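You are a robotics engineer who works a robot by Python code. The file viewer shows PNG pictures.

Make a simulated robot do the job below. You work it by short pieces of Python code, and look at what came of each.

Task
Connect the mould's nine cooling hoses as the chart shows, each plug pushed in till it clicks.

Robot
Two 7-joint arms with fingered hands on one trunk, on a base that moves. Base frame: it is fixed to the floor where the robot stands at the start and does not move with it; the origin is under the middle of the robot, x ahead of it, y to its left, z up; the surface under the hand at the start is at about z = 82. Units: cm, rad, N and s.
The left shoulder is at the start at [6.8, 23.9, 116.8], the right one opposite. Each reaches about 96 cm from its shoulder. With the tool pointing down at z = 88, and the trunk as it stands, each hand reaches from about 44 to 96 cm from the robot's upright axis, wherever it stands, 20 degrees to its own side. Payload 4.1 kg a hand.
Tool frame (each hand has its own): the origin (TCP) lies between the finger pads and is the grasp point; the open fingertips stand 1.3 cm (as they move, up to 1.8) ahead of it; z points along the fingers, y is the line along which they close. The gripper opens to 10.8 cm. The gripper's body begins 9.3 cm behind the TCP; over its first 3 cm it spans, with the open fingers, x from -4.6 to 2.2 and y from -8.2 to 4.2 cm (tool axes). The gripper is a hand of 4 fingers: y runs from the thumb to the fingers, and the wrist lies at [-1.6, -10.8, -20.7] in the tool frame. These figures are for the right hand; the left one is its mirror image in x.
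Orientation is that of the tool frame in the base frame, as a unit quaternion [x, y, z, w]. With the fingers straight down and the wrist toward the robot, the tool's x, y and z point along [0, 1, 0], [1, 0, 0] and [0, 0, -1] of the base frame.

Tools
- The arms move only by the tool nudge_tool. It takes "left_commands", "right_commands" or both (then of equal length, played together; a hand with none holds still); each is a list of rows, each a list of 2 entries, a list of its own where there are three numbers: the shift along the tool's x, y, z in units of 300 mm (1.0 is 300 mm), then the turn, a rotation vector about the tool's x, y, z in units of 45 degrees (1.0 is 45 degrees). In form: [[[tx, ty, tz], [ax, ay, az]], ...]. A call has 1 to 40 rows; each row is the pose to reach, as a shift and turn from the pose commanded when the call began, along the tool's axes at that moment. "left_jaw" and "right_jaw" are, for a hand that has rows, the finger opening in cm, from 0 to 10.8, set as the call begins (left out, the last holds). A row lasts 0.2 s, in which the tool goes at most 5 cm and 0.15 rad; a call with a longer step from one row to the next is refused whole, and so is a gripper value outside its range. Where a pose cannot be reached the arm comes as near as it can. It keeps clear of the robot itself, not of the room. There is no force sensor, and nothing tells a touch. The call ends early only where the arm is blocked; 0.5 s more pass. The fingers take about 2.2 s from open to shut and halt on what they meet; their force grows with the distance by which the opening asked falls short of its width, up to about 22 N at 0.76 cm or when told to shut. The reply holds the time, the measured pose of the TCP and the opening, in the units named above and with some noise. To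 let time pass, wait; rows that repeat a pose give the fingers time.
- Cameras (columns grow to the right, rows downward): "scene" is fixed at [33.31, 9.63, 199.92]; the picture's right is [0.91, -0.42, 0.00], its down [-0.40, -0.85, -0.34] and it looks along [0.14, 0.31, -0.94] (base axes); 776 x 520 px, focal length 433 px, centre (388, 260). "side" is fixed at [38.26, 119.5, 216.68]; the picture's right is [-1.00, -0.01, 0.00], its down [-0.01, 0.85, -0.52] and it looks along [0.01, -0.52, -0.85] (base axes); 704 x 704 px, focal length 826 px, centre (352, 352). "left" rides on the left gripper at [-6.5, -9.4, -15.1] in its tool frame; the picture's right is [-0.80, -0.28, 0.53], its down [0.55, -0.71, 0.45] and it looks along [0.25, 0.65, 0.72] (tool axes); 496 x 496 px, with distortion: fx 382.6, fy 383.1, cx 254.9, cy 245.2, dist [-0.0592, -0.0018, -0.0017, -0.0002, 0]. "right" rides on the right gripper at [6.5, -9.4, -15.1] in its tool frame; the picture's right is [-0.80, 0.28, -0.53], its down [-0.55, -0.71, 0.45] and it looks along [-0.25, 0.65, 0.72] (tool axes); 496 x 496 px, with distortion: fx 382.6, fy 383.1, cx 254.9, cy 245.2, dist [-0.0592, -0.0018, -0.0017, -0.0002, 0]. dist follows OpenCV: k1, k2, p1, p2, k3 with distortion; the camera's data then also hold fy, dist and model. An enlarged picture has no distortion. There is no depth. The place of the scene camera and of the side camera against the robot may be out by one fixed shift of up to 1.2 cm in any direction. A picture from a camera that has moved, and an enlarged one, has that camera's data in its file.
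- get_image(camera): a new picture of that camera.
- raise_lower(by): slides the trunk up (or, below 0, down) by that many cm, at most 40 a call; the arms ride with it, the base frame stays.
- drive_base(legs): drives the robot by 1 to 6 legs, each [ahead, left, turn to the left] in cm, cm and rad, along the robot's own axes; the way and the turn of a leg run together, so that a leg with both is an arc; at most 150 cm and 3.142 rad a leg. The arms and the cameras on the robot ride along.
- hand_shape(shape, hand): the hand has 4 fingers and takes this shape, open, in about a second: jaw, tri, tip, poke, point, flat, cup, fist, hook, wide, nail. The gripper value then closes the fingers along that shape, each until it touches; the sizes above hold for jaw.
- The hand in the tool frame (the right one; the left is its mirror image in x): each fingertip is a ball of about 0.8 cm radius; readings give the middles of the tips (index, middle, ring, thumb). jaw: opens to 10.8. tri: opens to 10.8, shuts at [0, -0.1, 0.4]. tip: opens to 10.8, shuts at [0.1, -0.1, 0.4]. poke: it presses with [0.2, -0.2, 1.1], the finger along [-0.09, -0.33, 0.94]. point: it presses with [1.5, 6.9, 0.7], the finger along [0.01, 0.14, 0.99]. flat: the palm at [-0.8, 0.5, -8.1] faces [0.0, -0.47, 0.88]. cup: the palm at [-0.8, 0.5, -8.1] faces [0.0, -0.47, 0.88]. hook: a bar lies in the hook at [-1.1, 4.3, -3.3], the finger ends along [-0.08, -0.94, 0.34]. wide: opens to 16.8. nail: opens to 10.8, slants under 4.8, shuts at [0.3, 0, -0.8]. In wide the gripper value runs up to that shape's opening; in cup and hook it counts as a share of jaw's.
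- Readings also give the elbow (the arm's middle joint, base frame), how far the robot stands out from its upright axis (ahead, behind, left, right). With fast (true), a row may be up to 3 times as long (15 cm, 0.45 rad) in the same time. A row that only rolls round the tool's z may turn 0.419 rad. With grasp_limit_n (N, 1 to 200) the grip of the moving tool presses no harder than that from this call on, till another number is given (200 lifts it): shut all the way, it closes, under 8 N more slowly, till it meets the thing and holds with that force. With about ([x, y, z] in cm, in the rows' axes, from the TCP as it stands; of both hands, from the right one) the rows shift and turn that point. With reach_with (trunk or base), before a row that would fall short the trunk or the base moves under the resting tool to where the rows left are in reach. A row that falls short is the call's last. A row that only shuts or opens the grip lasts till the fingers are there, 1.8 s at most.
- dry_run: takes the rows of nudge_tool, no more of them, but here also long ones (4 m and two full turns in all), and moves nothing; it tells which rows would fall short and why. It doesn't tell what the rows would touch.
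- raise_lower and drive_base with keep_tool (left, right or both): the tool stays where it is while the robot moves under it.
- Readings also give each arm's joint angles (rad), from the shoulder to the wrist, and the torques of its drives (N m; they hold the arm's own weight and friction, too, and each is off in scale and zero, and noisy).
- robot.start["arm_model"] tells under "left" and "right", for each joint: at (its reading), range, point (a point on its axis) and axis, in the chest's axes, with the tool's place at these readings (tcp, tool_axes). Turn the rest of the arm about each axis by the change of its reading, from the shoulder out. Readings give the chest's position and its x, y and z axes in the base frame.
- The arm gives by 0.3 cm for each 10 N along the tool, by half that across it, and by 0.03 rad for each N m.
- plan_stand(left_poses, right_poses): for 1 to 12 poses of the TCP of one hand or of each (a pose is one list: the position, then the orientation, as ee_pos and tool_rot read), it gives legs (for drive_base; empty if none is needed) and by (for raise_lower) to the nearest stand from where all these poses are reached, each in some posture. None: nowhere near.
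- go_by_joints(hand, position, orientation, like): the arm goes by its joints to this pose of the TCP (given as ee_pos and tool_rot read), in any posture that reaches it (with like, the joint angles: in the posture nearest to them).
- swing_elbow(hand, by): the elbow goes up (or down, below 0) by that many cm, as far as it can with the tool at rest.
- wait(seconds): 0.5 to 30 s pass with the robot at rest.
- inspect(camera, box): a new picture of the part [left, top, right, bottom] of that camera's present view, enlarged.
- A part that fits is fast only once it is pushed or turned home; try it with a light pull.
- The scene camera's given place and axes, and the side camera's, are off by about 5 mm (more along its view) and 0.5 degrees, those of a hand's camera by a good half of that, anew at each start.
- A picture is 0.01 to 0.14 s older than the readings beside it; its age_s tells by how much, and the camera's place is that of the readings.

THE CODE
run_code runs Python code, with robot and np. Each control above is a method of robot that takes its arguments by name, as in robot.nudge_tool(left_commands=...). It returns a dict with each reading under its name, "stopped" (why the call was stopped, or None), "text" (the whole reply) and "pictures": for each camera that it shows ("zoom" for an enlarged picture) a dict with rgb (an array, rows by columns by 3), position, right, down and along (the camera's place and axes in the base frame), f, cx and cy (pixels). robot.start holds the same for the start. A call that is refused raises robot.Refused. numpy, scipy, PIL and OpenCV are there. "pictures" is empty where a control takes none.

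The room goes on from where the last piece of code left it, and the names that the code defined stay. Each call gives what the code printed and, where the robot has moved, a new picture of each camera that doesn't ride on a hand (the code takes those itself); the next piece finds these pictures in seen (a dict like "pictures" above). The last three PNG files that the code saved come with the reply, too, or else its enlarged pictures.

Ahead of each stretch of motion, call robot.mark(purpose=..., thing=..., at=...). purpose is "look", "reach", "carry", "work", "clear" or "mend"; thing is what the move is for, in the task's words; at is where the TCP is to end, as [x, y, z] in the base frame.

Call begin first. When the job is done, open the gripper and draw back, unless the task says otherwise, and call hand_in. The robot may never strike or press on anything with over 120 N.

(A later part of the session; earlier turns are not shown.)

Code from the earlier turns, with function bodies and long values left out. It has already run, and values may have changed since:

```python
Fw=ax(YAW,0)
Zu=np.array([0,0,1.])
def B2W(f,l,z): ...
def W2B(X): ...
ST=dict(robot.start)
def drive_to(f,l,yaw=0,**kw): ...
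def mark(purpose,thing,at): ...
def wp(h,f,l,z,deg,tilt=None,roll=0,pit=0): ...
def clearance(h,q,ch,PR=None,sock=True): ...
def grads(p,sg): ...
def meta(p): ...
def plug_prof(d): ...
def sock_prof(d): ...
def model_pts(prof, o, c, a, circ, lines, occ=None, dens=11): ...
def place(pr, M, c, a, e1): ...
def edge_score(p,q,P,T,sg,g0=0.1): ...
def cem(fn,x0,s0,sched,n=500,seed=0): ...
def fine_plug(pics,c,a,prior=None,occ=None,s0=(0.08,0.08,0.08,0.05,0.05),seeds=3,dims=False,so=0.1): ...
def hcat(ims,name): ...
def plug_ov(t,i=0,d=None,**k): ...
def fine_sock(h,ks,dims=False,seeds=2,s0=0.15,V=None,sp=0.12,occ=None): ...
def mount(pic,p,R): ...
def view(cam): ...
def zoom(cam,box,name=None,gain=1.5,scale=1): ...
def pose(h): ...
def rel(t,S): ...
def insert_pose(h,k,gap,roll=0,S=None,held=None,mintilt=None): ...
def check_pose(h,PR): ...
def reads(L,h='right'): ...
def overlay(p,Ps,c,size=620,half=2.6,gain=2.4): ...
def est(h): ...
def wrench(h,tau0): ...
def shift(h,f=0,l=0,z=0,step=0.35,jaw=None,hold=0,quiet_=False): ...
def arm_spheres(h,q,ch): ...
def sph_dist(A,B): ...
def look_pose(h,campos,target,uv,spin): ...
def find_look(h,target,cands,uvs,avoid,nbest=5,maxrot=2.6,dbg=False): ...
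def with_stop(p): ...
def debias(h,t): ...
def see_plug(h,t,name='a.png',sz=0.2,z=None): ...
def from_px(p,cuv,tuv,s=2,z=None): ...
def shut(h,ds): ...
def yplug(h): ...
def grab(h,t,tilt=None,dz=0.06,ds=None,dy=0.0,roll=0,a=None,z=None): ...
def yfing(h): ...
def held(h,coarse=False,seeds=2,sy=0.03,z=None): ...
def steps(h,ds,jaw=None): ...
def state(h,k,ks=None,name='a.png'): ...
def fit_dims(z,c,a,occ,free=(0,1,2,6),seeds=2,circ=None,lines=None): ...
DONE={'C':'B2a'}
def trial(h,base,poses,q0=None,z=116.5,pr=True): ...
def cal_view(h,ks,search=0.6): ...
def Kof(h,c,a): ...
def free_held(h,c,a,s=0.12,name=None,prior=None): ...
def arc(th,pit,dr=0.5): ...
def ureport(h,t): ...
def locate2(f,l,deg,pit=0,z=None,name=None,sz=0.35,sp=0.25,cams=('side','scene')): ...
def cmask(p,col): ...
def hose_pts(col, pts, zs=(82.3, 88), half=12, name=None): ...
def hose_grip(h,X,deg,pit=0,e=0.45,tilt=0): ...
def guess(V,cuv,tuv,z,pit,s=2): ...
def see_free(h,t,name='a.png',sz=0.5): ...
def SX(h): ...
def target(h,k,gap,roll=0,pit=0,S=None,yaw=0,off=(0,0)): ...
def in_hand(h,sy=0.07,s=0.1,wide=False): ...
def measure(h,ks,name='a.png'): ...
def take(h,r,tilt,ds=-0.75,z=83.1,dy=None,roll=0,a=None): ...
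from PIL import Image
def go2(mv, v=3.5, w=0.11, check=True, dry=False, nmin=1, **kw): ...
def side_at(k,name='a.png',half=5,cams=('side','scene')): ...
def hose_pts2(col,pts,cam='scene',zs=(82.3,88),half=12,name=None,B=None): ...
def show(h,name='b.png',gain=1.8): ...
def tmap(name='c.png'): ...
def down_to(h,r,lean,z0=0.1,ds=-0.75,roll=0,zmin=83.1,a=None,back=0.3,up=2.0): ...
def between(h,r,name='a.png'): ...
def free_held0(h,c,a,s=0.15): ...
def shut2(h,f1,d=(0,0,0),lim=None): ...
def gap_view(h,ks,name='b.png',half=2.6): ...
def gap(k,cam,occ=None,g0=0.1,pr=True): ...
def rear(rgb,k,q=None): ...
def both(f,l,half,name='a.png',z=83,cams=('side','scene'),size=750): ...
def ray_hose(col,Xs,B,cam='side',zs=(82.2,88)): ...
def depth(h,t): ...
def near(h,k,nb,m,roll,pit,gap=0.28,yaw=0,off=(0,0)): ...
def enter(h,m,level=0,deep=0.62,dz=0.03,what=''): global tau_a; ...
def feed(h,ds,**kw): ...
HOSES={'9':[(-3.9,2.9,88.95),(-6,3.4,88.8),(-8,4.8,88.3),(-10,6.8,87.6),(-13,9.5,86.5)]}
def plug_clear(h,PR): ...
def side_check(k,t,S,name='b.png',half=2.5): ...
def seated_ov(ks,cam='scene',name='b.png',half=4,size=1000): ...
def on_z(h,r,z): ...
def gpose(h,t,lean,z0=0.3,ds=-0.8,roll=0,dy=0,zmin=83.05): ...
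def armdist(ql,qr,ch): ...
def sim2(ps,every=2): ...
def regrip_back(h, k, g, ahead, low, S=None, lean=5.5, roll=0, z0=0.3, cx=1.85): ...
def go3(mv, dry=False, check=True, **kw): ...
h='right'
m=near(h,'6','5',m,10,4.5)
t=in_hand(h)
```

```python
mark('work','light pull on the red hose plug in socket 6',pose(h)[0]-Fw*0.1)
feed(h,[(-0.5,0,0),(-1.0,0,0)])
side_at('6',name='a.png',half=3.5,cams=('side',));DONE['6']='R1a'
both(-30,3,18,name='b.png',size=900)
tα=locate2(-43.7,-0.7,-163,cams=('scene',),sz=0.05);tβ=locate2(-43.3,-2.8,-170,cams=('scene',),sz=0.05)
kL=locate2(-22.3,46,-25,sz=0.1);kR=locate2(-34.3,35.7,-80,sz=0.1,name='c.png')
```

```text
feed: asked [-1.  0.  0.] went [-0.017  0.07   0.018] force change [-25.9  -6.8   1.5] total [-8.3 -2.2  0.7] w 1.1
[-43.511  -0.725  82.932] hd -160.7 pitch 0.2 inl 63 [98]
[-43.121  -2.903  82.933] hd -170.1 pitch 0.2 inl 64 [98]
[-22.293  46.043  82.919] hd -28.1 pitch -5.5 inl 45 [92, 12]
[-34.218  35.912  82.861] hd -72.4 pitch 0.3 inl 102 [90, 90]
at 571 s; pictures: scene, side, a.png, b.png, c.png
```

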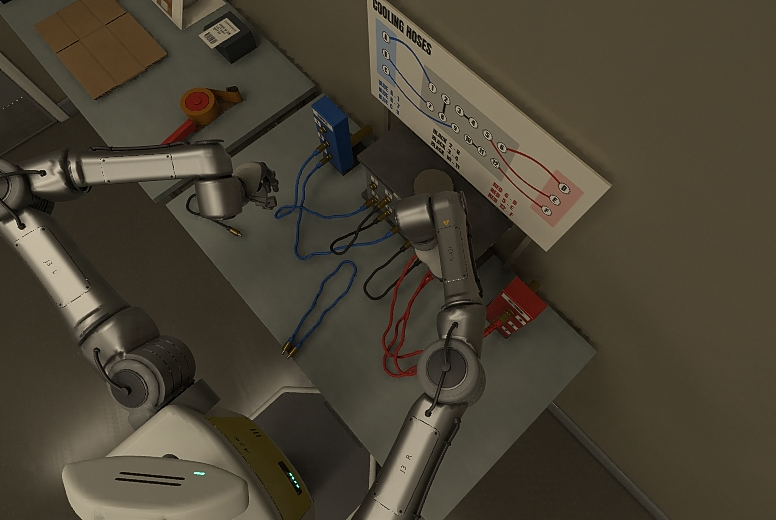

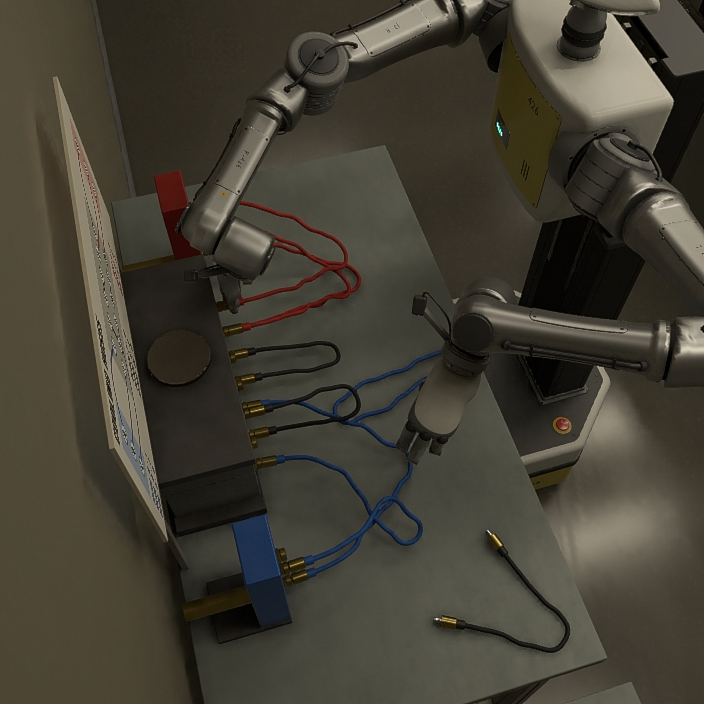

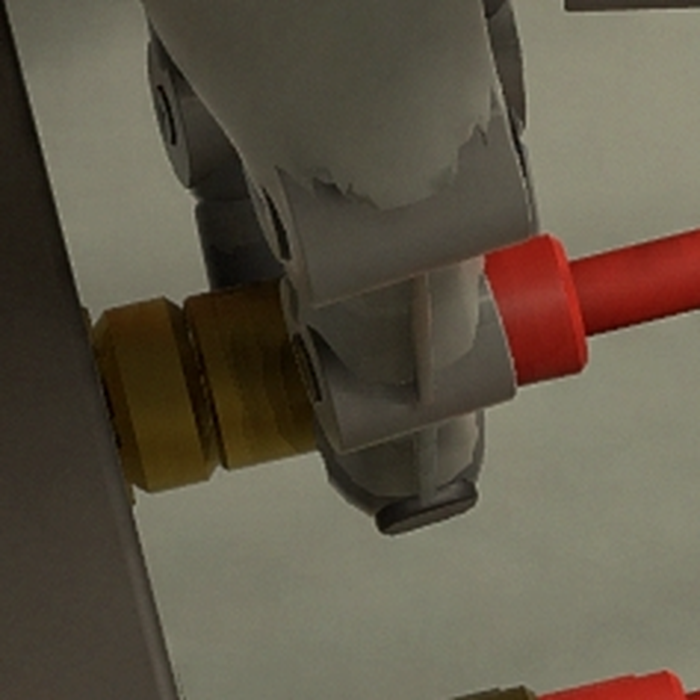

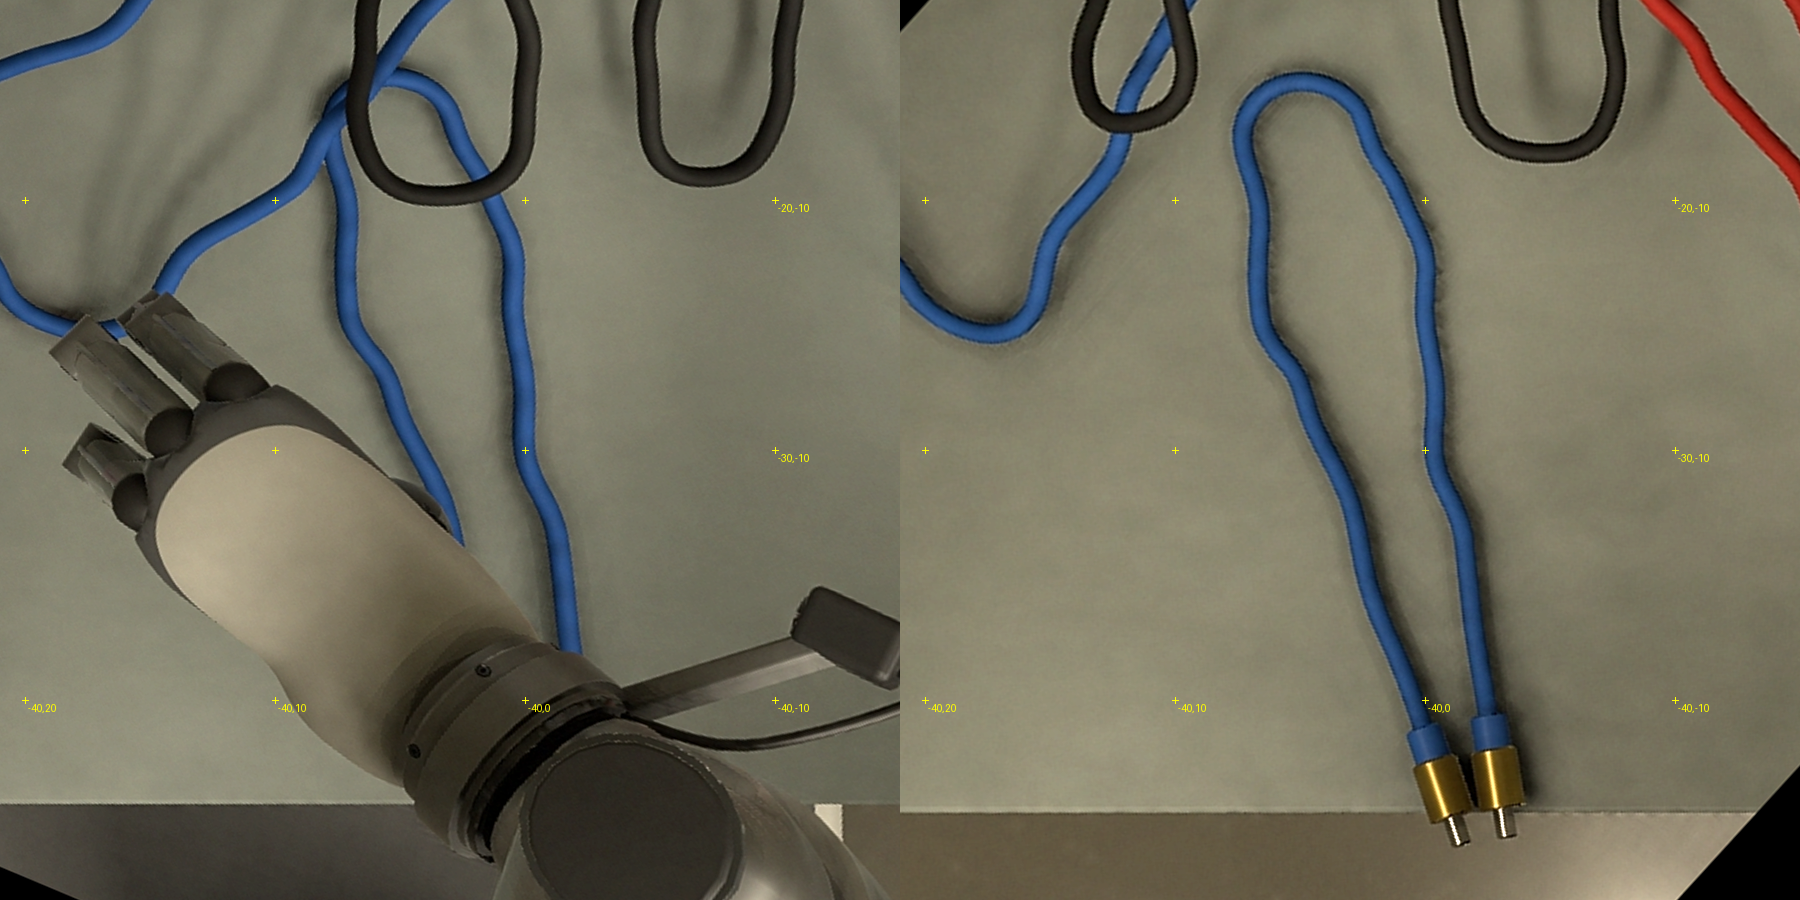

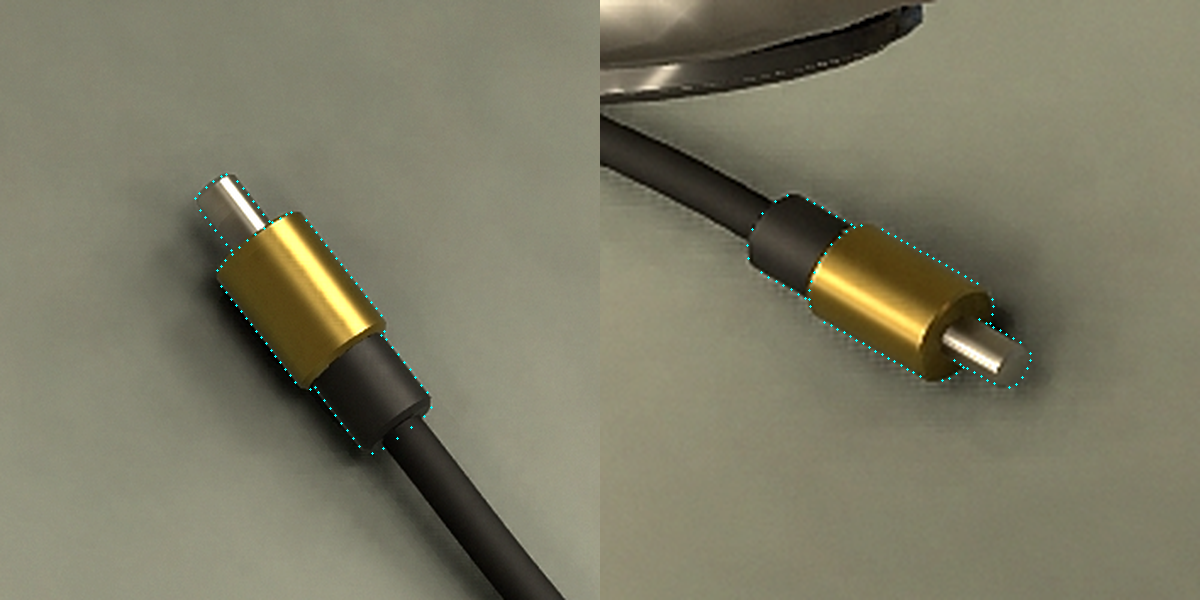

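```python
for b in[(-70.5,5),(-70.5,0),(-72,8)]:
    print(b)
    q=trial('left',b,[wp('left',-27,10,105,-60,tilt=7),wp('left',-31,-8,95,-100,tilt=6),wp('left',-32,-17,83.3,-122,tilt=6),wp('left',-33,-14,92,-100,tilt=8,roll=-8),wp('left',-32,2,100,-70,tilt=10,roll=-10),wp('left',-25,22,104,-35,tilt=10,roll=-6),wp('left',-3,34,101.3,0,tilt=8)],z=122)
    q=trial('left',b,[wp('left',-27,10,105,-60,tilt=7),wp('left',-2,-2.75,97.3,0,tilt=6,roll=-10)],z=122)
    q=trial('right',b,[wp('right',-25,-20,100,10,tilt=7),wp('right',-34.5,1,83.3,12,tilt=4),wp('right',-33,-13,83.3,50,tilt=4),wp('right',-22,-40,104,20,tilt=7)],z=122)
```

```text
(-70.5, 5)
  [-27.  10. 105.] err 0.000 mg 0.26 worst 0.001 0.08 [ 2.   0.7 -1.7  2.3 -1.8  1.5 -0.6] elbow [-29.  34. 144.] 
  [-31.  -8.  95.] err 0.000 mg 0.47 worst 0.000 0.26 [ 2.   0.2 -1.7  2.  -2.1  1.2 -0.8] elbow [-27.  18. 138.] 
  [-32.  -17.   83.3] err 0.000 mg 0.44 worst 0.000 0.44 [ 1.7  0.  -1.8  1.8 -2.4  1.  -1.2] elbow [-26.  15. 124.] hand:bench 3.2
  [-33. -14.  92.] err 0.000 mg 0.54 worst 0.000 0.46 [ 1.8  0.1 -1.6  1.8 -2.   1.2 -1. ] elbow [-26.  16. 131.] 
  [-32.   2. 100.] err 0.000 mg 0.29 worst 0.000 0.29 [ 2.   0.5 -1.7  2.2 -1.8  1.3 -0.5] elbow [-27.  28. 141.] 
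  [-25.  22. 104.] err 0.000 mg 0.22 worst 0.000 0.21 [ 2.   1.  -1.9  2.3 -1.8  1.4 -0.5] elbow [-33.  46. 143.] 
  [ -3.   34.  101.3] err 0.000 mg 0.47 worst 0.000 0.29 [ 1.8  0.9 -1.9  1.4 -1.7  1.5 -0.7] elbow [-29.  44. 136.] hand:sA 2.2
  [-27.  10. 105.] err 0.000 mg 0.26 worst 0.001 0.08 [ 2.   0.7 -1.7  2.3 -1.8  1.5 -0.6] elbow [-29.  34. 144.] 
  [-2.  -2.8 97.3] err 0.000 mg 0.39 worst 0.000 0.37 [ 1.8  0.1 -1.9  0.7 -1.4  1.6 -0.7] elbow [-26.  15. 128.] hand:plate 1.2
  [-25. -20. 100.] err 0.000 mg 0.31 worst 0.000 0.31 [ 1.9  1.  -2.   2.2 -1.7  1.5 -0.2] elbow [-32. -36. 141.] 
  [-34.5   1.   83.3] err 0.000 mg 0.54 worst 0.000 0.32 [ 1.7  0.1 -2.   1.9 -1.6  1.5  0.3] elbow [-25.  -8. 126.] hand:bench 3.1
  [-33.  -13.   83.3] err 0.001 mg 0.17 worst 0.001 0.17 [ 1.7  0.4 -2.2  2.3 -2.3  1.4  0.1] elbow [-24. -19. 129.] hand:bench 3.1
  [-22. -40. 104.] err 0.000 mg 0.37 worst 0.001 0.10 [ 1.8  1.7 -1.8  2.1 -2.   1.5 -1. ] elbow [-51. -53. 137.] 
(-70.5, 0)
  [-27.  10. 105.] err 0.001 mg 0.16 worst 0.001 0.07 [ 2.   0.8 -1.7  2.4 -1.9  1.5 -0.6] elbow [-30.  35. 143.] 
  [-31.  -8.  95.] err 0.000 mg 0.33 worst 0.001 0.16 [ 2.   0.3 -1.8  2.2 -2.2  1.2 -0.8] elbow [-26.  17. 138.] 
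  [-32.  -17.   83.3] err 0.000 mg 0.39 worst 0.000 0.35 [ 1.7  0.1 -1.8  1.9 -2.5  1.1 -1.2] elbow [-24.  14. 124.] hand:bench 3.2
  [-33. -14.  92.] err 0.000 mg 0.52 worst 0.000 0.42 [ 1.8  0.2 -1.7  2.  -2.1  1.2 -1. ] elbow [-25.  16. 131.] 
  [-32.   2. 100.] err 0.000 mg 0.18 worst 0.000 0.18 [ 2.   0.6 -1.7  2.3 -1.9  1.3 -0.6] elbow [-27.  28. 141.] 
  [-25.  22. 104.] err 0.000 mg 0.18 worst 0.001 0.13 [ 1.9  1.2 -1.8  2.3 -1.8  1.4 -0.6] elbow [-37.  47. 141.] 
  [ -3.   34.  101.3] err 0.000 mg 0.48 worst 0.000 0.25 [ 1.7  1.  -1.9  1.4 -1.7  1.5 -0.8] elbow [-31.  43. 135.] hand:sA 2.2
  [-27.  10. 105.] err 0.001 mg 0.16 worst 0.001 0.07 [ 2.   0.8 -1.7  2.4 -1.9  1.5 -0.6] elbow [-30.  35. 143.] 
  [-2.  -2.8 97.3] err 0.000 mg 0.44 worst 0.000 0.28 [ 1.8  0.2 -1.9  0.8 -1.4  1.6 -0.6] elbow [-24.  15. 130.] hand:plate 1.2
  [-25. -20. 100.] err 0.000 mg 0.37 worst 0.000 0.30 [ 2.   0.8 -2.   2.1 -1.6  1.5 -0.1] elbow [-30. -35. 142.] 
  [-34.5   1.   83.3] err 0.000 mg 0.43 worst 0.000 0.38 [ 1.8  0.  -2.   1.7 -1.5  1.5  0.2] elbow [-26. -10. 126.] hand:bench 3.1
  [-33.  -13.   83.3] err 0.000 mg 0.26 worst 0.000 0.26 [ 1.8  0.3 -2.2  2.3 -2.1  1.4  0.1] elbow [-24. -19. 129.] hand:bench 3.1
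  [-22. -40. 104.] err 0.000 mg 0.33 worst 0.001 0.14 [ 1.9  1.5 -1.9  2.2 -1.9  1.5 -0.9] elbow [-47. -56. 138.] 
(-72, 8)
  [-27.  10. 105.] err 0.000 mg 0.35 worst 0.001 0.11 [ 2.1  0.6 -1.7  2.2 -1.8  1.4 -0.6] elbow [-30.  34. 144.] 
  [-31.  -8.  95.] err 0.000 mg 0.58 worst 0.000 0.37 [ 2.   0.2 -1.7  1.9 -2.1  1.2 -0.9] elbow [-29.  20. 137.] 
  [-32.  -17.   83.3] err 0.000 mg 0.40 worst 0.000 0.40 [ 1.7 -0.  -1.8  1.6 -2.3  1.  -1.3] elbow [-28.  16. 124.] hand:bench 3.2
  [-33. -14.  92.] err 0.000 mg 0.50 worst 0.000 0.41 [ 1.8  0.1 -1.6  1.7 -2.   1.2 -1.1] elbow [-28.  18. 130.] 
  [-32.   2. 100.] err 0.000 mg 0.40 worst 0.000 0.40 [ 2.   0.5 -1.7  2.1 -1.8  1.3 -0.6] elbow [-28.  29. 141.] 
  [-25.  22. 104.] err 0.000 mg 0.30 worst 0.000 0.29 [ 2.   0.9 -1.9  2.2 -1.7  1.4 -0.5] elbow [-33.  46. 143.] 
  [ -3.   34.  101.3] err 0.000 mg 0.46 worst 0.000 0.37 [ 1.8  0.8 -1.9  1.3 -1.6  1.5 -0.7] elbow [-29.  44. 136.] hand:sA 2.2
  [-27.  10. 105.] err 0.000 mg 0.35 worst 0.001 0.11 [ 2.1  0.6 -1.7  2.2 -1.8  1.4 -0.6] elbow [-30.  34. 144.] 
  [-2.  -2.8 97.3] err 0.000 mg 0.28 worst 0.000 0.28 [ 1.7 -0.1 -1.8  0.3 -1.4  1.7 -0.8] elbow [-29.  13. 125.] hand:plate 1.2
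  [-25. -20. 100.] err 0.000 mg 0.34 worst 0.000 0.31 [ 1.9  1.1 -2.   2.2 -1.7  1.5 -0.3] elbow [-35. -36. 141.] 
  [-34.5   1.   83.3] err 0.000 mg 0.54 worst 0.000 0.33 [ 1.7  0.2 -2.   1.9 -1.6  1.5  0.3] elbow [-25.  -9. 126.] hand:bench 3.1
  [-33.  -13.   83.3] err 0.001 mg 0.16 worst 0.001 0.16 [ 1.7  0.6 -2.3  2.4 -2.4  1.4 -0. ] elbow [-26. -22. 129.] hand:bench 3.1
  [-22. -40. 104.] err 0.000 mg 0.45 worst 0.001 0.12 [ 1.7  1.7 -1.8  2.1 -2.   1.4 -1.1] elbow [-54. -51. 136.]
at 571 s; pictures: none, as the robot has not moved
```

```python
import time
tmap('c.png'); show('right','b.png'); side_at('6',half=5)
for k in('left','right'): print(k,W2B(pose(k)[0]),ST[k+'_gripper_width'])
print(DONE,HOSES)
```

```text
left [-22.666  24.032 106.926] 2.92
right [ -1.822 -13.769  97.326] 1.1
{'C': 'B2a', '9': 'B2b', '7': 'B3p', 'B': 'B3q', '8': 'K2b', '2': 'K2a', '10': 'K3a', 'F': 'R2a', '11': 'K3b', '12': 'R2b', 'E': 'R3n', '5': 'R3f', 'D': 'R1b', '6': 'R1a'} {'9': [(-3.9, 2.9, 88.95), (-6, 3.4, 88.8), (-8, 4.8, 88.3), (-10, 6.8, 87.6), (-13, 9.5, 86.5)], '11': [(-3.8, -8.25, 89), (-10, -8.4, 88), (-16, -8, 86.5), (-19.3, -5.5, 85.5), (-16, -2.8, 86.5), (-10, -2.6, 88), (-3.8, -2.75, 89)], '2': [(-3.8, 8.25, 97), (-10, 8, 96.5), (-16, 7.5, 94), (-20, 7.5, 90.5), (-16, 8.5, 88), (-10, 8.5, 88.3), (-3.8, 8.25, 89)], '5': [(-3.8, -8.25, 97), (-10, -9.8, 95.3), (-15, -12.5, 92), (-21, -16, 89), (-25, -19, 87)]}
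at 571 s; pictures: c.png, b.png, a.png
```

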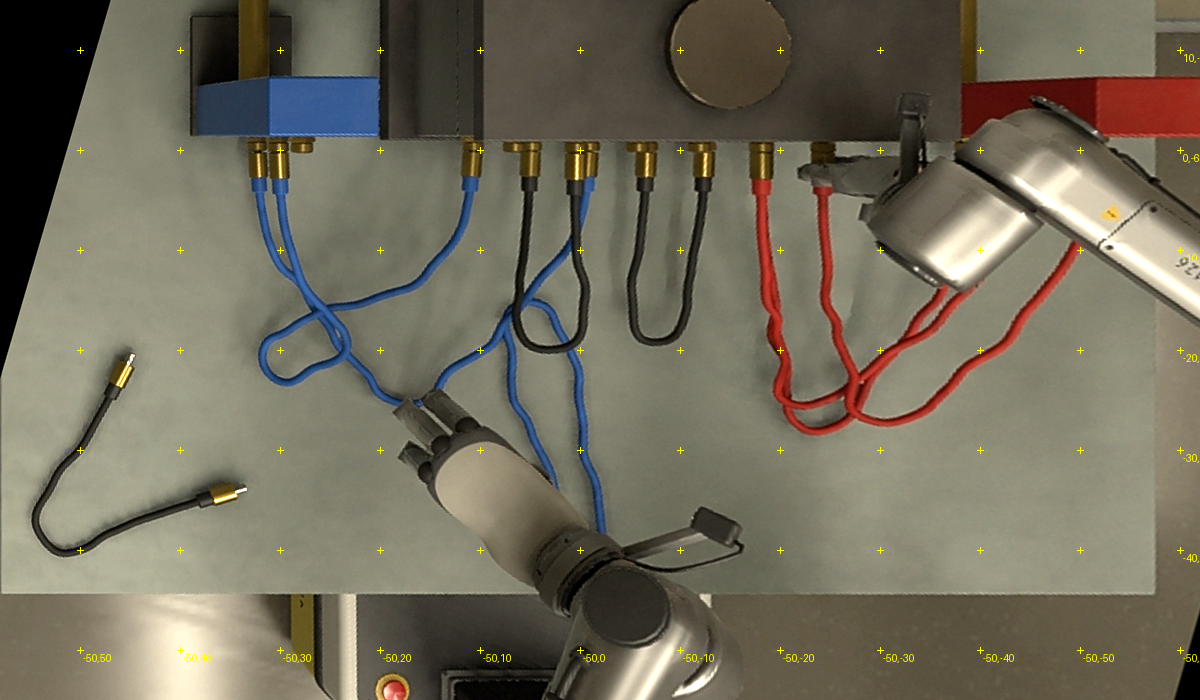

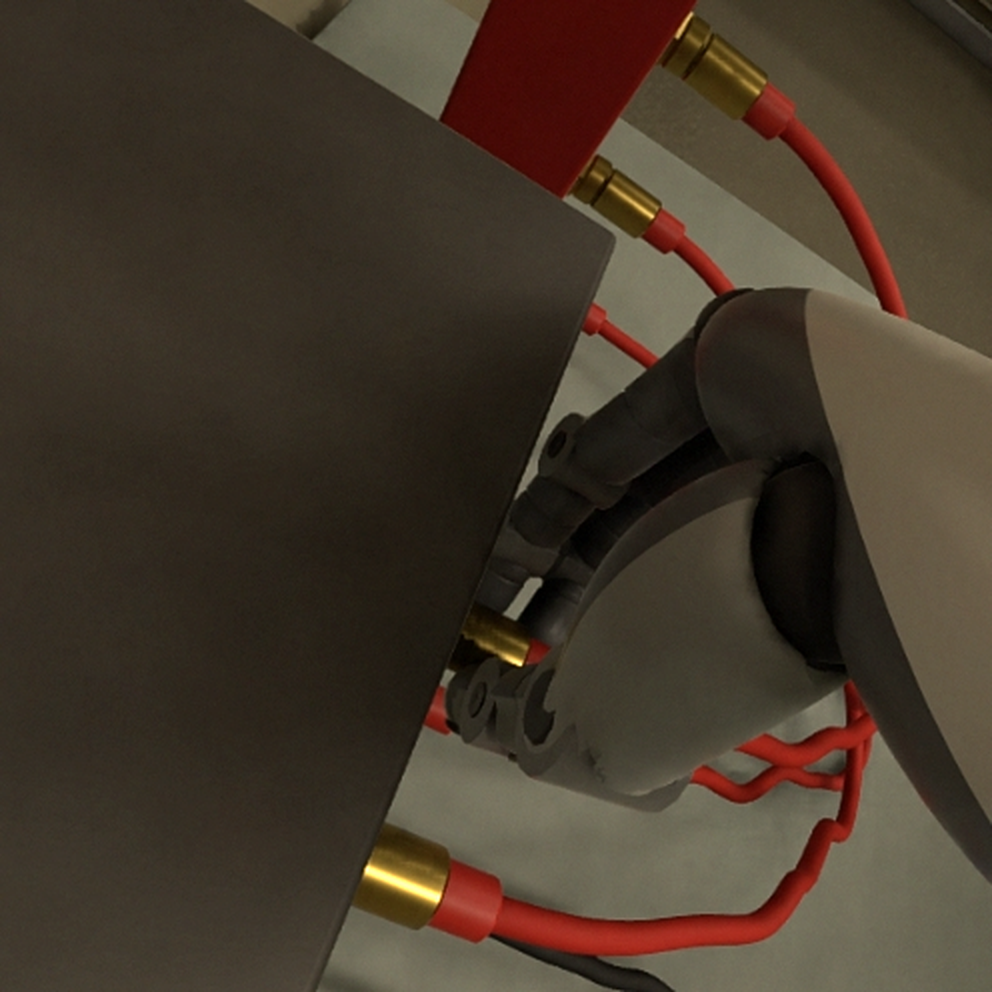

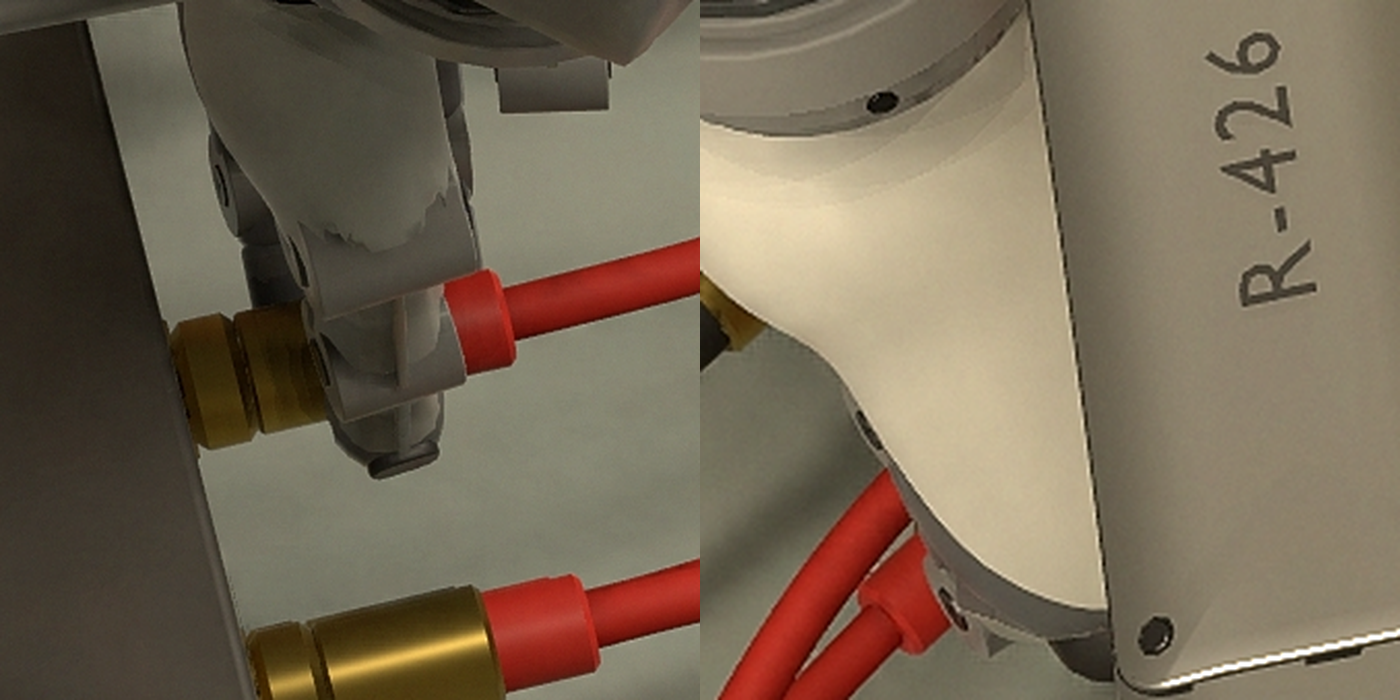

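```python
h='right';p,R=pose(h)
E=wp(h,-24,-25,103,12,tilt=4,roll=5)
W=[(p+Zu*2.4-Fw*1.5,R),(B2W(-7,-14.2,103),R),E]
ps=go2({h:(W,2.8,2)},dry=True);sim2(ps,2)
trial(h,(-70.5,5),[wp(h,-25.3,2.9,103,12,tilt=4,roll=5),wp(h,-34.5,1,88,12,tilt=4),wp(h,-34.5,1,83.1,12,tilt=4),wp(h,-34.5,-6,83.1,30,tilt=4),wp(h,-33,-13,83.1,50,tilt=4)],z=122)
```

```text
13 rows: every row is in reach
right fingertips at the last pose, as now bent (base frame): [[42.5, 17.4, 102.6], [40.9, 16.5, 102.6], [38.5, 16.2, 110.0], [40.5, 19.3, 102.9]]
0  right [ -1.8 -13.8  97.3] e0.00 mg0.26 hand:('plate', 1.1) (20.5, 'cam', 'wrist')
2  right [ -2.4 -13.8  98.4] e0.00 mg0.25 hand:('plate', 1.5) (20.0, 'cam', 'wrist')
4  right [ -6.  -14.  102.6] e0.00 mg0.19 hand:('plate', 4.9) (17.7, 'cam', 'wrist')
6  right [-11.8 -15.8 103. ] e0.00 mg0.17 hand:('plate', 10.5) (15.2, 'cam', 'wrist')
8  right [-17. -19. 103.] e0.00 mg0.16 hand:('plate', 15.5) (17.3, 'cam', 'wrist')
10  right [-21.8 -22.9 103. ] e0.00 mg0.16 hand:('sD', 20.6) (19.9, 'wrist', 'wrist')
12  right [-24. -25. 103.] e0.00 mg0.16 hand:('sD', 22.1) (21.6, 'wrist', 'wrist')
  [-25.3   2.9 103. ] err 0.000 mg 0.52 worst 0.000 0.29 [ 2.1  0.5 -1.9  1.8 -1.3  1.5 -0.2] elbow [-28. -16. 143.] 
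  [-34.5   1.   88. ] err 0.000 mg 0.57 worst 0.000 0.54 [ 1.9  0.2 -2.   1.9 -1.5  1.4  0.3] elbow [-26.  -8. 132.] 
  [-34.5   1.   83.1] err 0.000 mg 0.53 worst 0.000 0.53 [ 1.7  0.1 -2.   1.9 -1.6  1.4  0.3] elbow [-25.  -8. 126.] hand:bench 2.9
  [-34.5  -6.   83.1] err 0.000 mg 0.39 worst 0.000 0.39 [ 1.7  0.2 -2.1  2.1 -1.9  1.4  0.2] elbow [-24. -12. 127.] hand:bench 2.9
  [-33.  -13.   83.1] err 0.001 mg 0.17 worst 0.001 0.17 [ 1.7  0.4 -2.2  2.3 -2.3  1.5  0.1] elbow [-23. -20. 128.] hand:bench 2.9
at 571 s; pictures: scene, side
```

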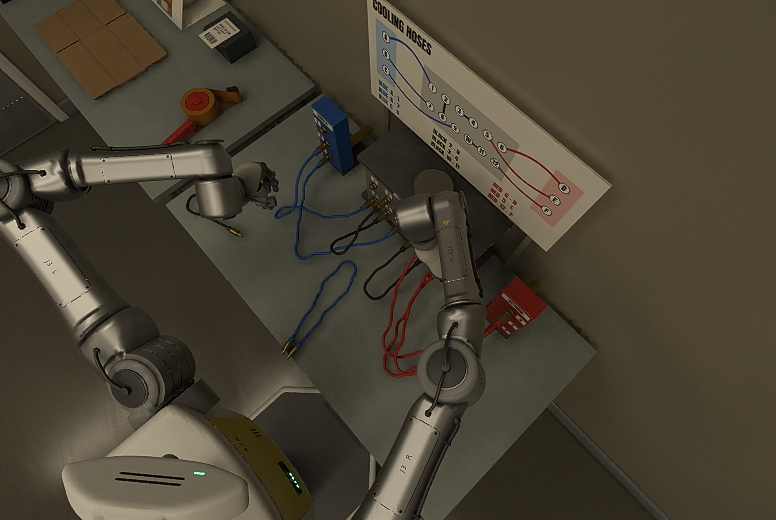

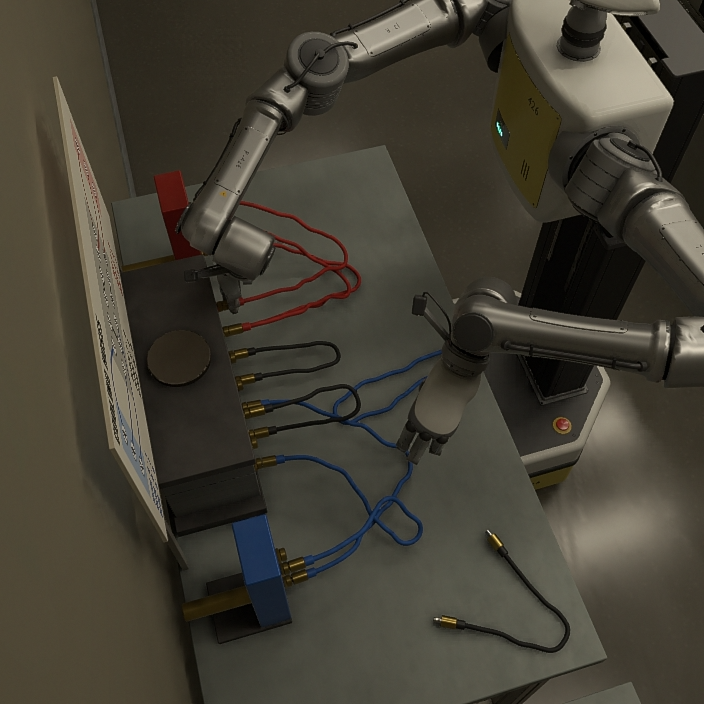

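```python
mark('clear','let go of the red plug in socket 6',E[0])
go2({h:(W,2.8,2)},check=False)
side_at('6',half=4,name='b.png')
mark('reach','loose blue hose A-1',B2W(-25.3,2.9,103))
drive_to(-70.5,5);BASE=tuple(W2B(np.r_[ST['robot x, y, heading'][:2],0])[:2])
for k in('left','right'): print(k,W2B(pose(k)[0]))
show('right','c.png');both(-30,0,18)
```

```text
right n=13 at [-24.565 -25.054 103.137] err [-0.565 -0.054  0.137] rot [ 0.003  0.003 -0.002] w 2.98
base [-70.802   4.714   0.   ] 0.000692752871791269
left [-24.024  51.665 106.785]
right [-25.808   2.7   103.073]
at 577 s; pictures: scene, side, b.png, c.png, a.png
```

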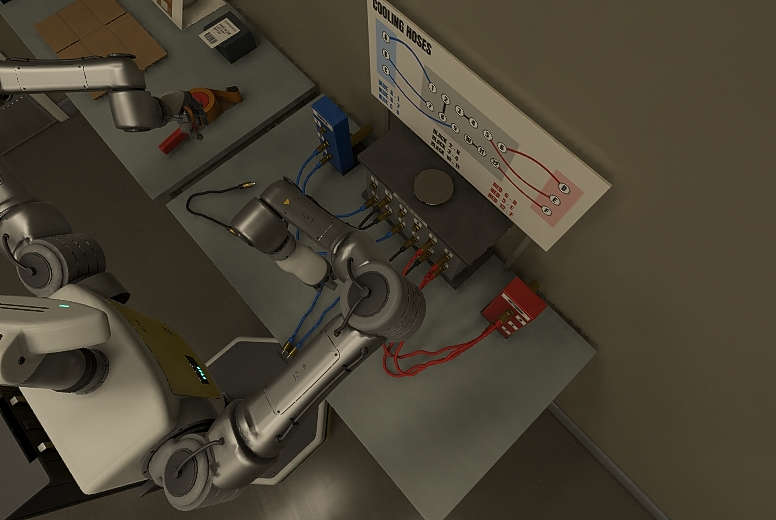

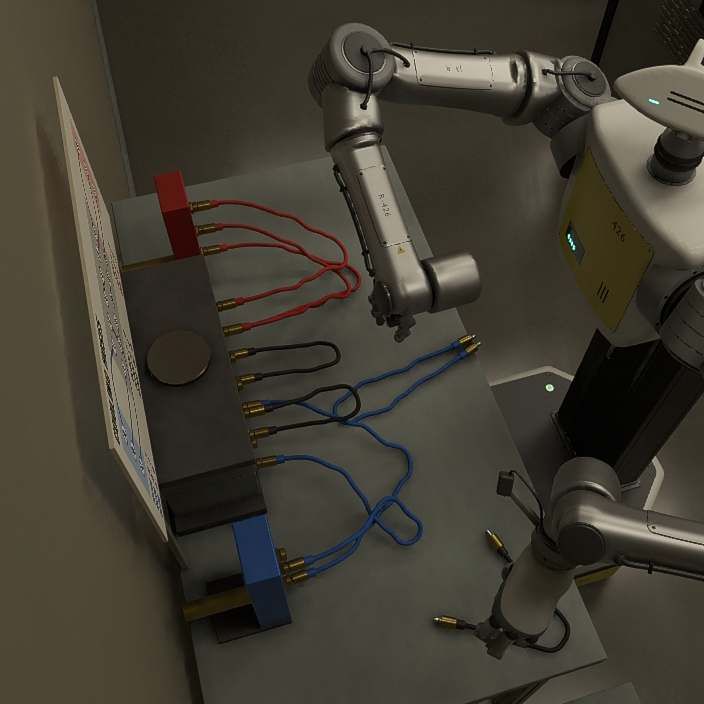

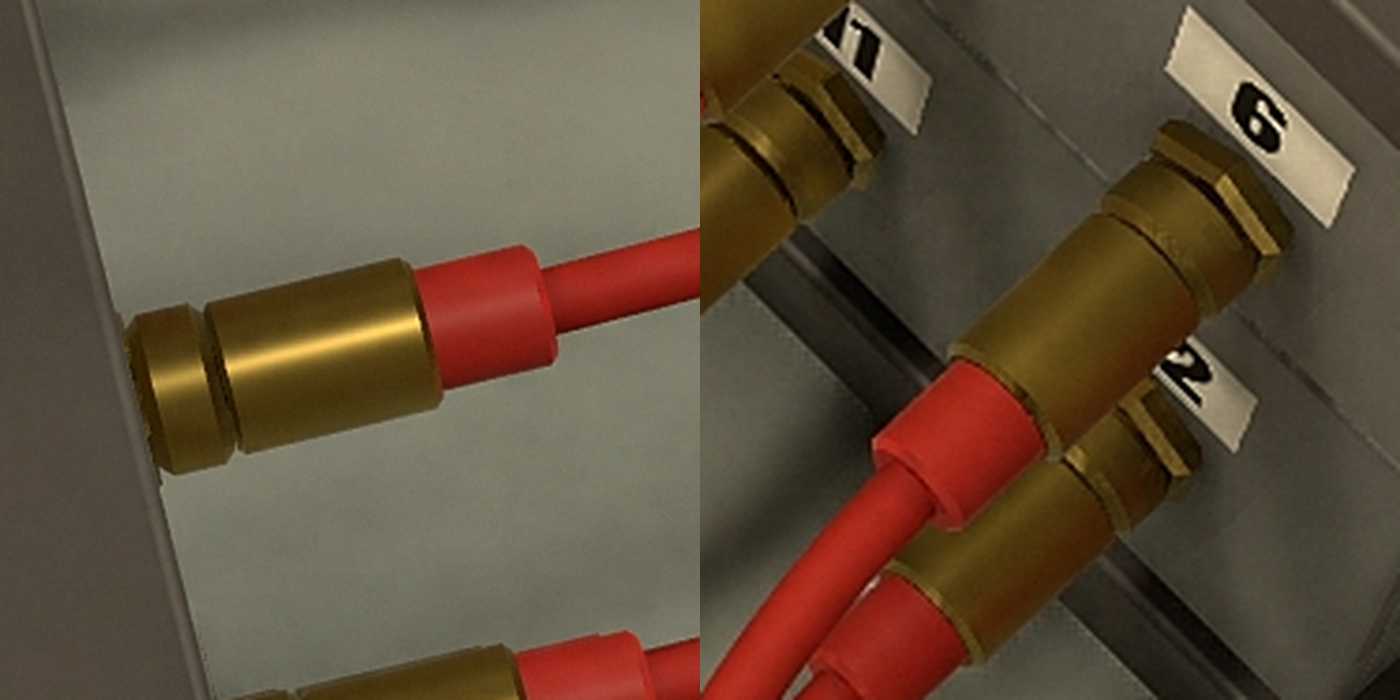

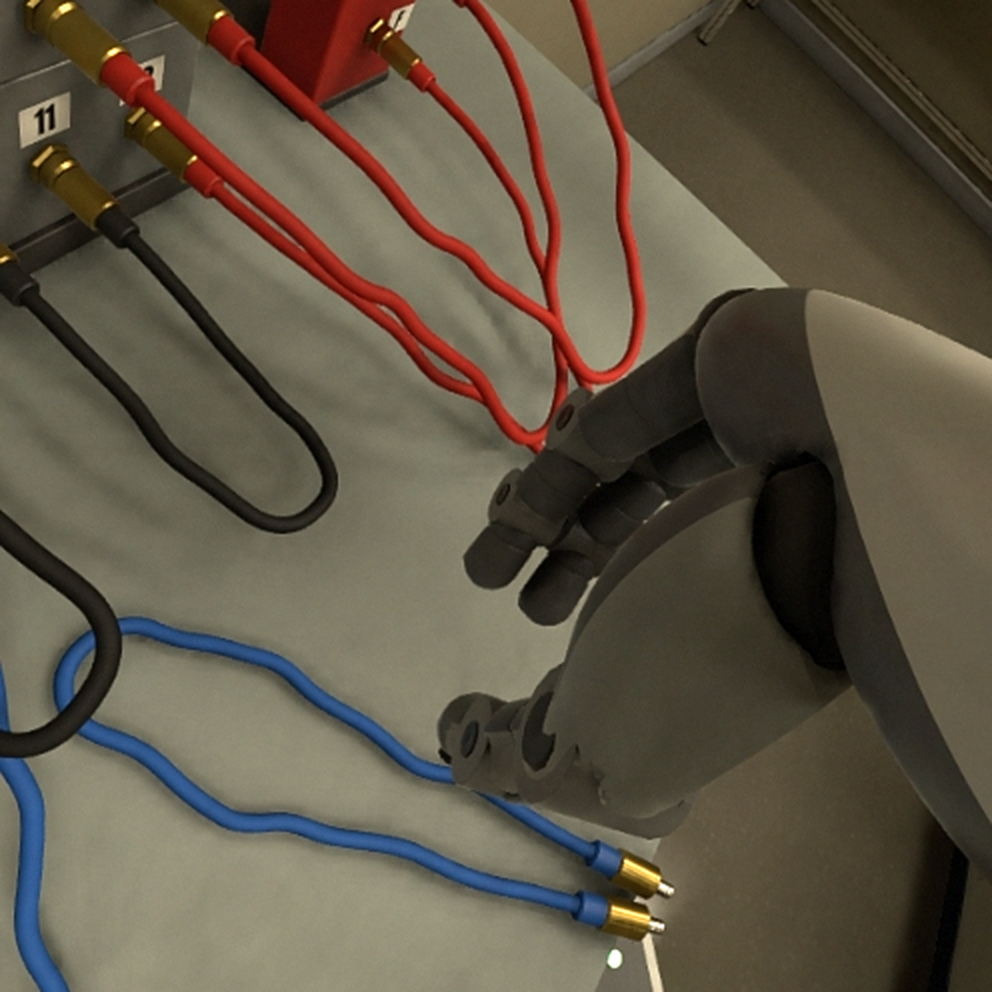

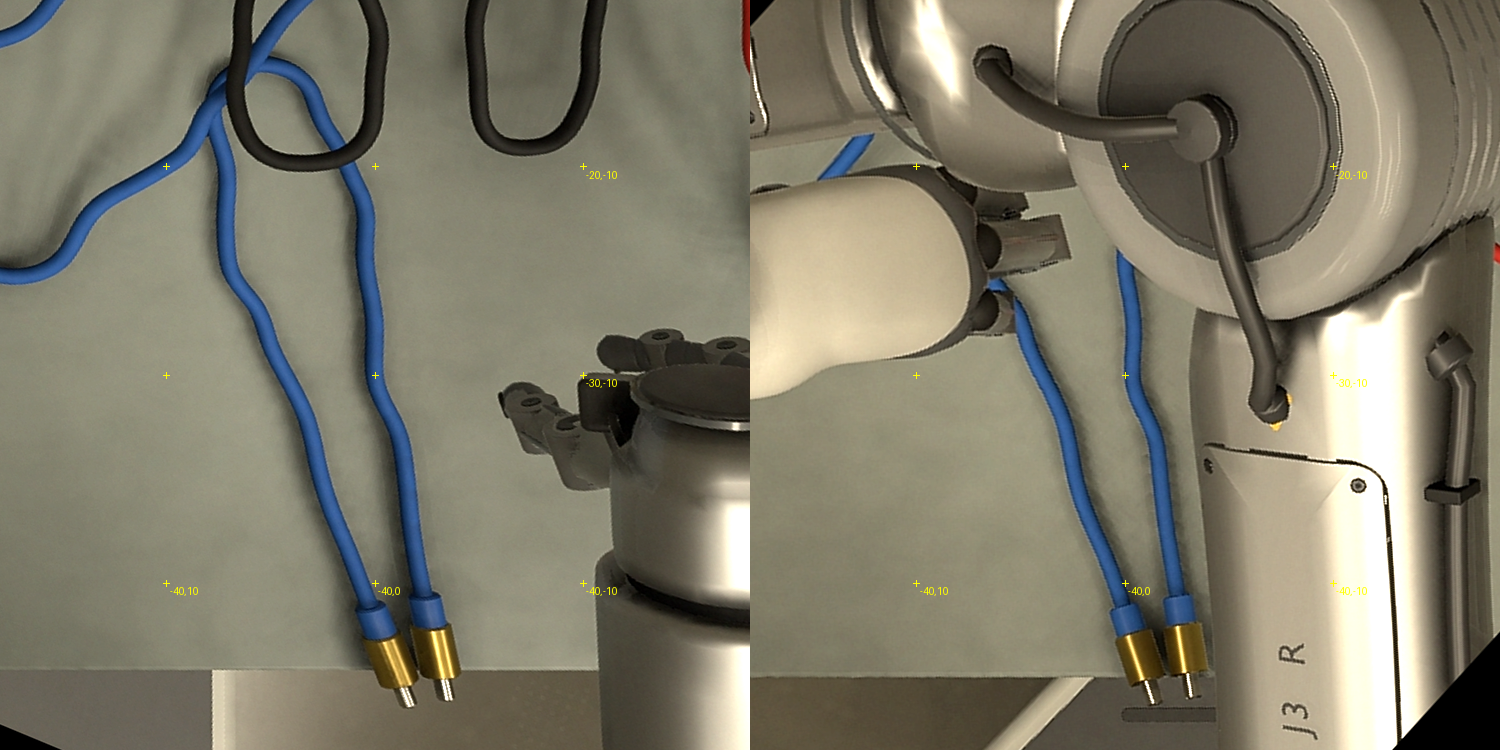

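```python
from scipy.optimize import minimize
from PIL import ImageDraw
px=np.array([(398,683),(372,605),(352,570),(327,505),(315,455),(300,405),(268,340),(255,310),(230,270),(225,230),(226,175),(215,130),(215,95),(235,72),(265,65),(300,80),(325,125),(355,175),(366,220),(366,270),(374,330),(376,380),(385,410),(403,450),(409,500),(415,550),(426,595),(441,676)],float)
B1xy=np.c_[-30-(px[:,1]-375)/20.83,-(px[:,0]-375)/20.83]
def resamp(P,n):
    s=np.r_[0,np.cumsum(np.linalg.norm(np.diff(P,axis=0),axis=1))];u=np.linspace(0,s[-1],n);return np.c_[np.interp(u,s,P[:,0]),np.interp(u,s,P[:,1])]
class Rod:
    def __init__(s,P,EI=2100,mp=30,mu=0.7,n=36):
        X=np.r_[P[:1],resamp(P[1:-1],n),P[-1:]];d=np.diff(X,axis=0);s.L=np.linalg.norm(d,axis=1);th=np.unwrap(np.arctan2(d[:,1],d[:,0]))
        s.k0=np.diff(th);s.z=np.r_[X[0],th];s.K=EI/s.L[1];s.w=np.ones(len(X))*s.L[1];s.w[[0,-1]]=mp*0.65;s.w[[1,-2]]=mp*0.35;s.w*=mu
    def X(s,z): return z[:2]+np.r_[np.zeros((1,2)),np.cumsum(s.L[:,None]*np.c_[np.cos(z[2:]),np.sin(z[2:])],0)]
    def step(s,tips):
        X0=s.X(s.z);n=len(X0);ts=np.linspace(0,1,5)[:-1];idx=np.repeat(np.arange(n-1),4);tt=np.tile(ts,n-1);rad=np.where((idx==0)|(idx==n-2),0.85,0.45)
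        def f(z):
            X=s.X(z);k=np.diff(z[2:])-s.k0;E=0.5*s.K*(k@k);gk=s.K*k;D=X-X0;nr=np.sqrt((D**2).sum(1)+0.02**2);E+=s.w@nr;gX=s.w[:,None]*D/nr[:,None]
            Q=X[idx]*(1-tt[:,None])+X[idx+1]*tt[:,None]
            for t in tips:
                v=Q-t;d=np.linalg.norm(v,axis=1);pen=np.maximum(0,rad+0.8-d);E+=300*(pen@pen);g=-600*(pen/d)[:,None]*v
                np.add.at(gX,idx,g*(1-tt[:,None]));np.add.at(gX,idx+1,g*tt[:,None])
            cs=np.cumsum(gX[::-1],0)[::-1];gz=np.r_[cs[0],s.L*(-np.sin(z[2:])*cs[1:,0]+np.cos(z[2:])*cs[1:,1])];gz[3:]+=gk;gz[2:-1]-=gk
            return E,gz
        s.z=minimize(f,s.z,jac=True,method='L-BFGS-B',options=dict(maxiter=400,maxcor=30)).x
def tips2(f,l,deg,jaw):
    a=np.radians(deg);x=np.array([np.cos(a),np.sin(a)]);y=np.array([np.sin(a),-np.cos(a)]);c=np.array([f,l]);o=jaw/2+0.8
    return [c+0.9*x+o*y,c-1.0*x+o*y,c-o*y]
def sweep_sim(path,jaw,**kw):
    r=Rod(B1xy,**kw);out=[]
    for a,b in zip(path[:-1],path[1:]):
        a,b=np.array(a),np.array(b);n=int(np.linalg.norm((b-a)[:2])/0.35)+1
        for i in range(1,n+1): r.step(tips2(*(a+(b-a)*i/n),jaw))
        out.append((r.X(r.z),tips2(*b,jaw)))
    return out
def draw_sim(outs,name):
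    ims=[]
    for out in outs:
        im=Image.new('RGB',(640,560),'white');d=ImageDraw.Draw(im);T=lambda p:(200-p[1]*14,-(p[0]+10)*14)
        d.line([T((-44.3,20)),T((-44.3,-35))],fill='gray');d.line([T(p) for p in B1xy],fill='lightgray',width=3)
        for j,(X,tp) in enumerate(out):
            col=(int(255*j/max(1,len(out)-1)),0,255-int(255*j/max(1,len(out)-1)));d.line([T(p) for p in X],fill=col,width=2);d.line([T(X[0]),T(X[1])],fill=col,width=8);d.line([T(X[-1]),T(X[-2])],fill=col,width=8)
            for t in tp: x,y=T(t);d.ellipse([x-11,y-11,x+11,y+11],outline=col)
        X=out[-1][0];hdg=lambda a,b:np.degrees(np.arctan2(*(a-b)[::-1]));print('alpha',(X[0]*.7+X[1]*.3).round(1),round(hdg(X[0],X[1])),'beta',(X[-1]*.7+X[-2]*.3).round(1),round(hdg(X[-1],X[-2])),'min f',min(o[0][:,0].min() for o in out).round(1))
        ims.append(im)
    hcat(ims,name)
path=[(-36,3.5,12),(-36.3,0,14),(-36.5,-4,22),(-36,-8,33),(-34.5,-12,44),(-32.5,-15.5,54)]
t0=time.time();draw_sim([sweep_sim(path,5,mp=15),sweep_sim(path,5,mp=45)],'a.png');print(time.time()-t0)
print(ST['right_fingertips'])
```

```text
alpha [-33.9 -14.8] -111 beta [-29.  -20.1] -113 min f -44.8
alpha [-44.3  -7.9] 133 beta [-41.  -13.3] 142 min f -45.2
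1.939382553100586
[[0.9, 2.19, 0.4], [-0.88, 2.21, 0.39], [-2.73, -0.78, -6.02], [-0.11, -2.27, 0.34]]
at 577 s; pictures: a.png
```

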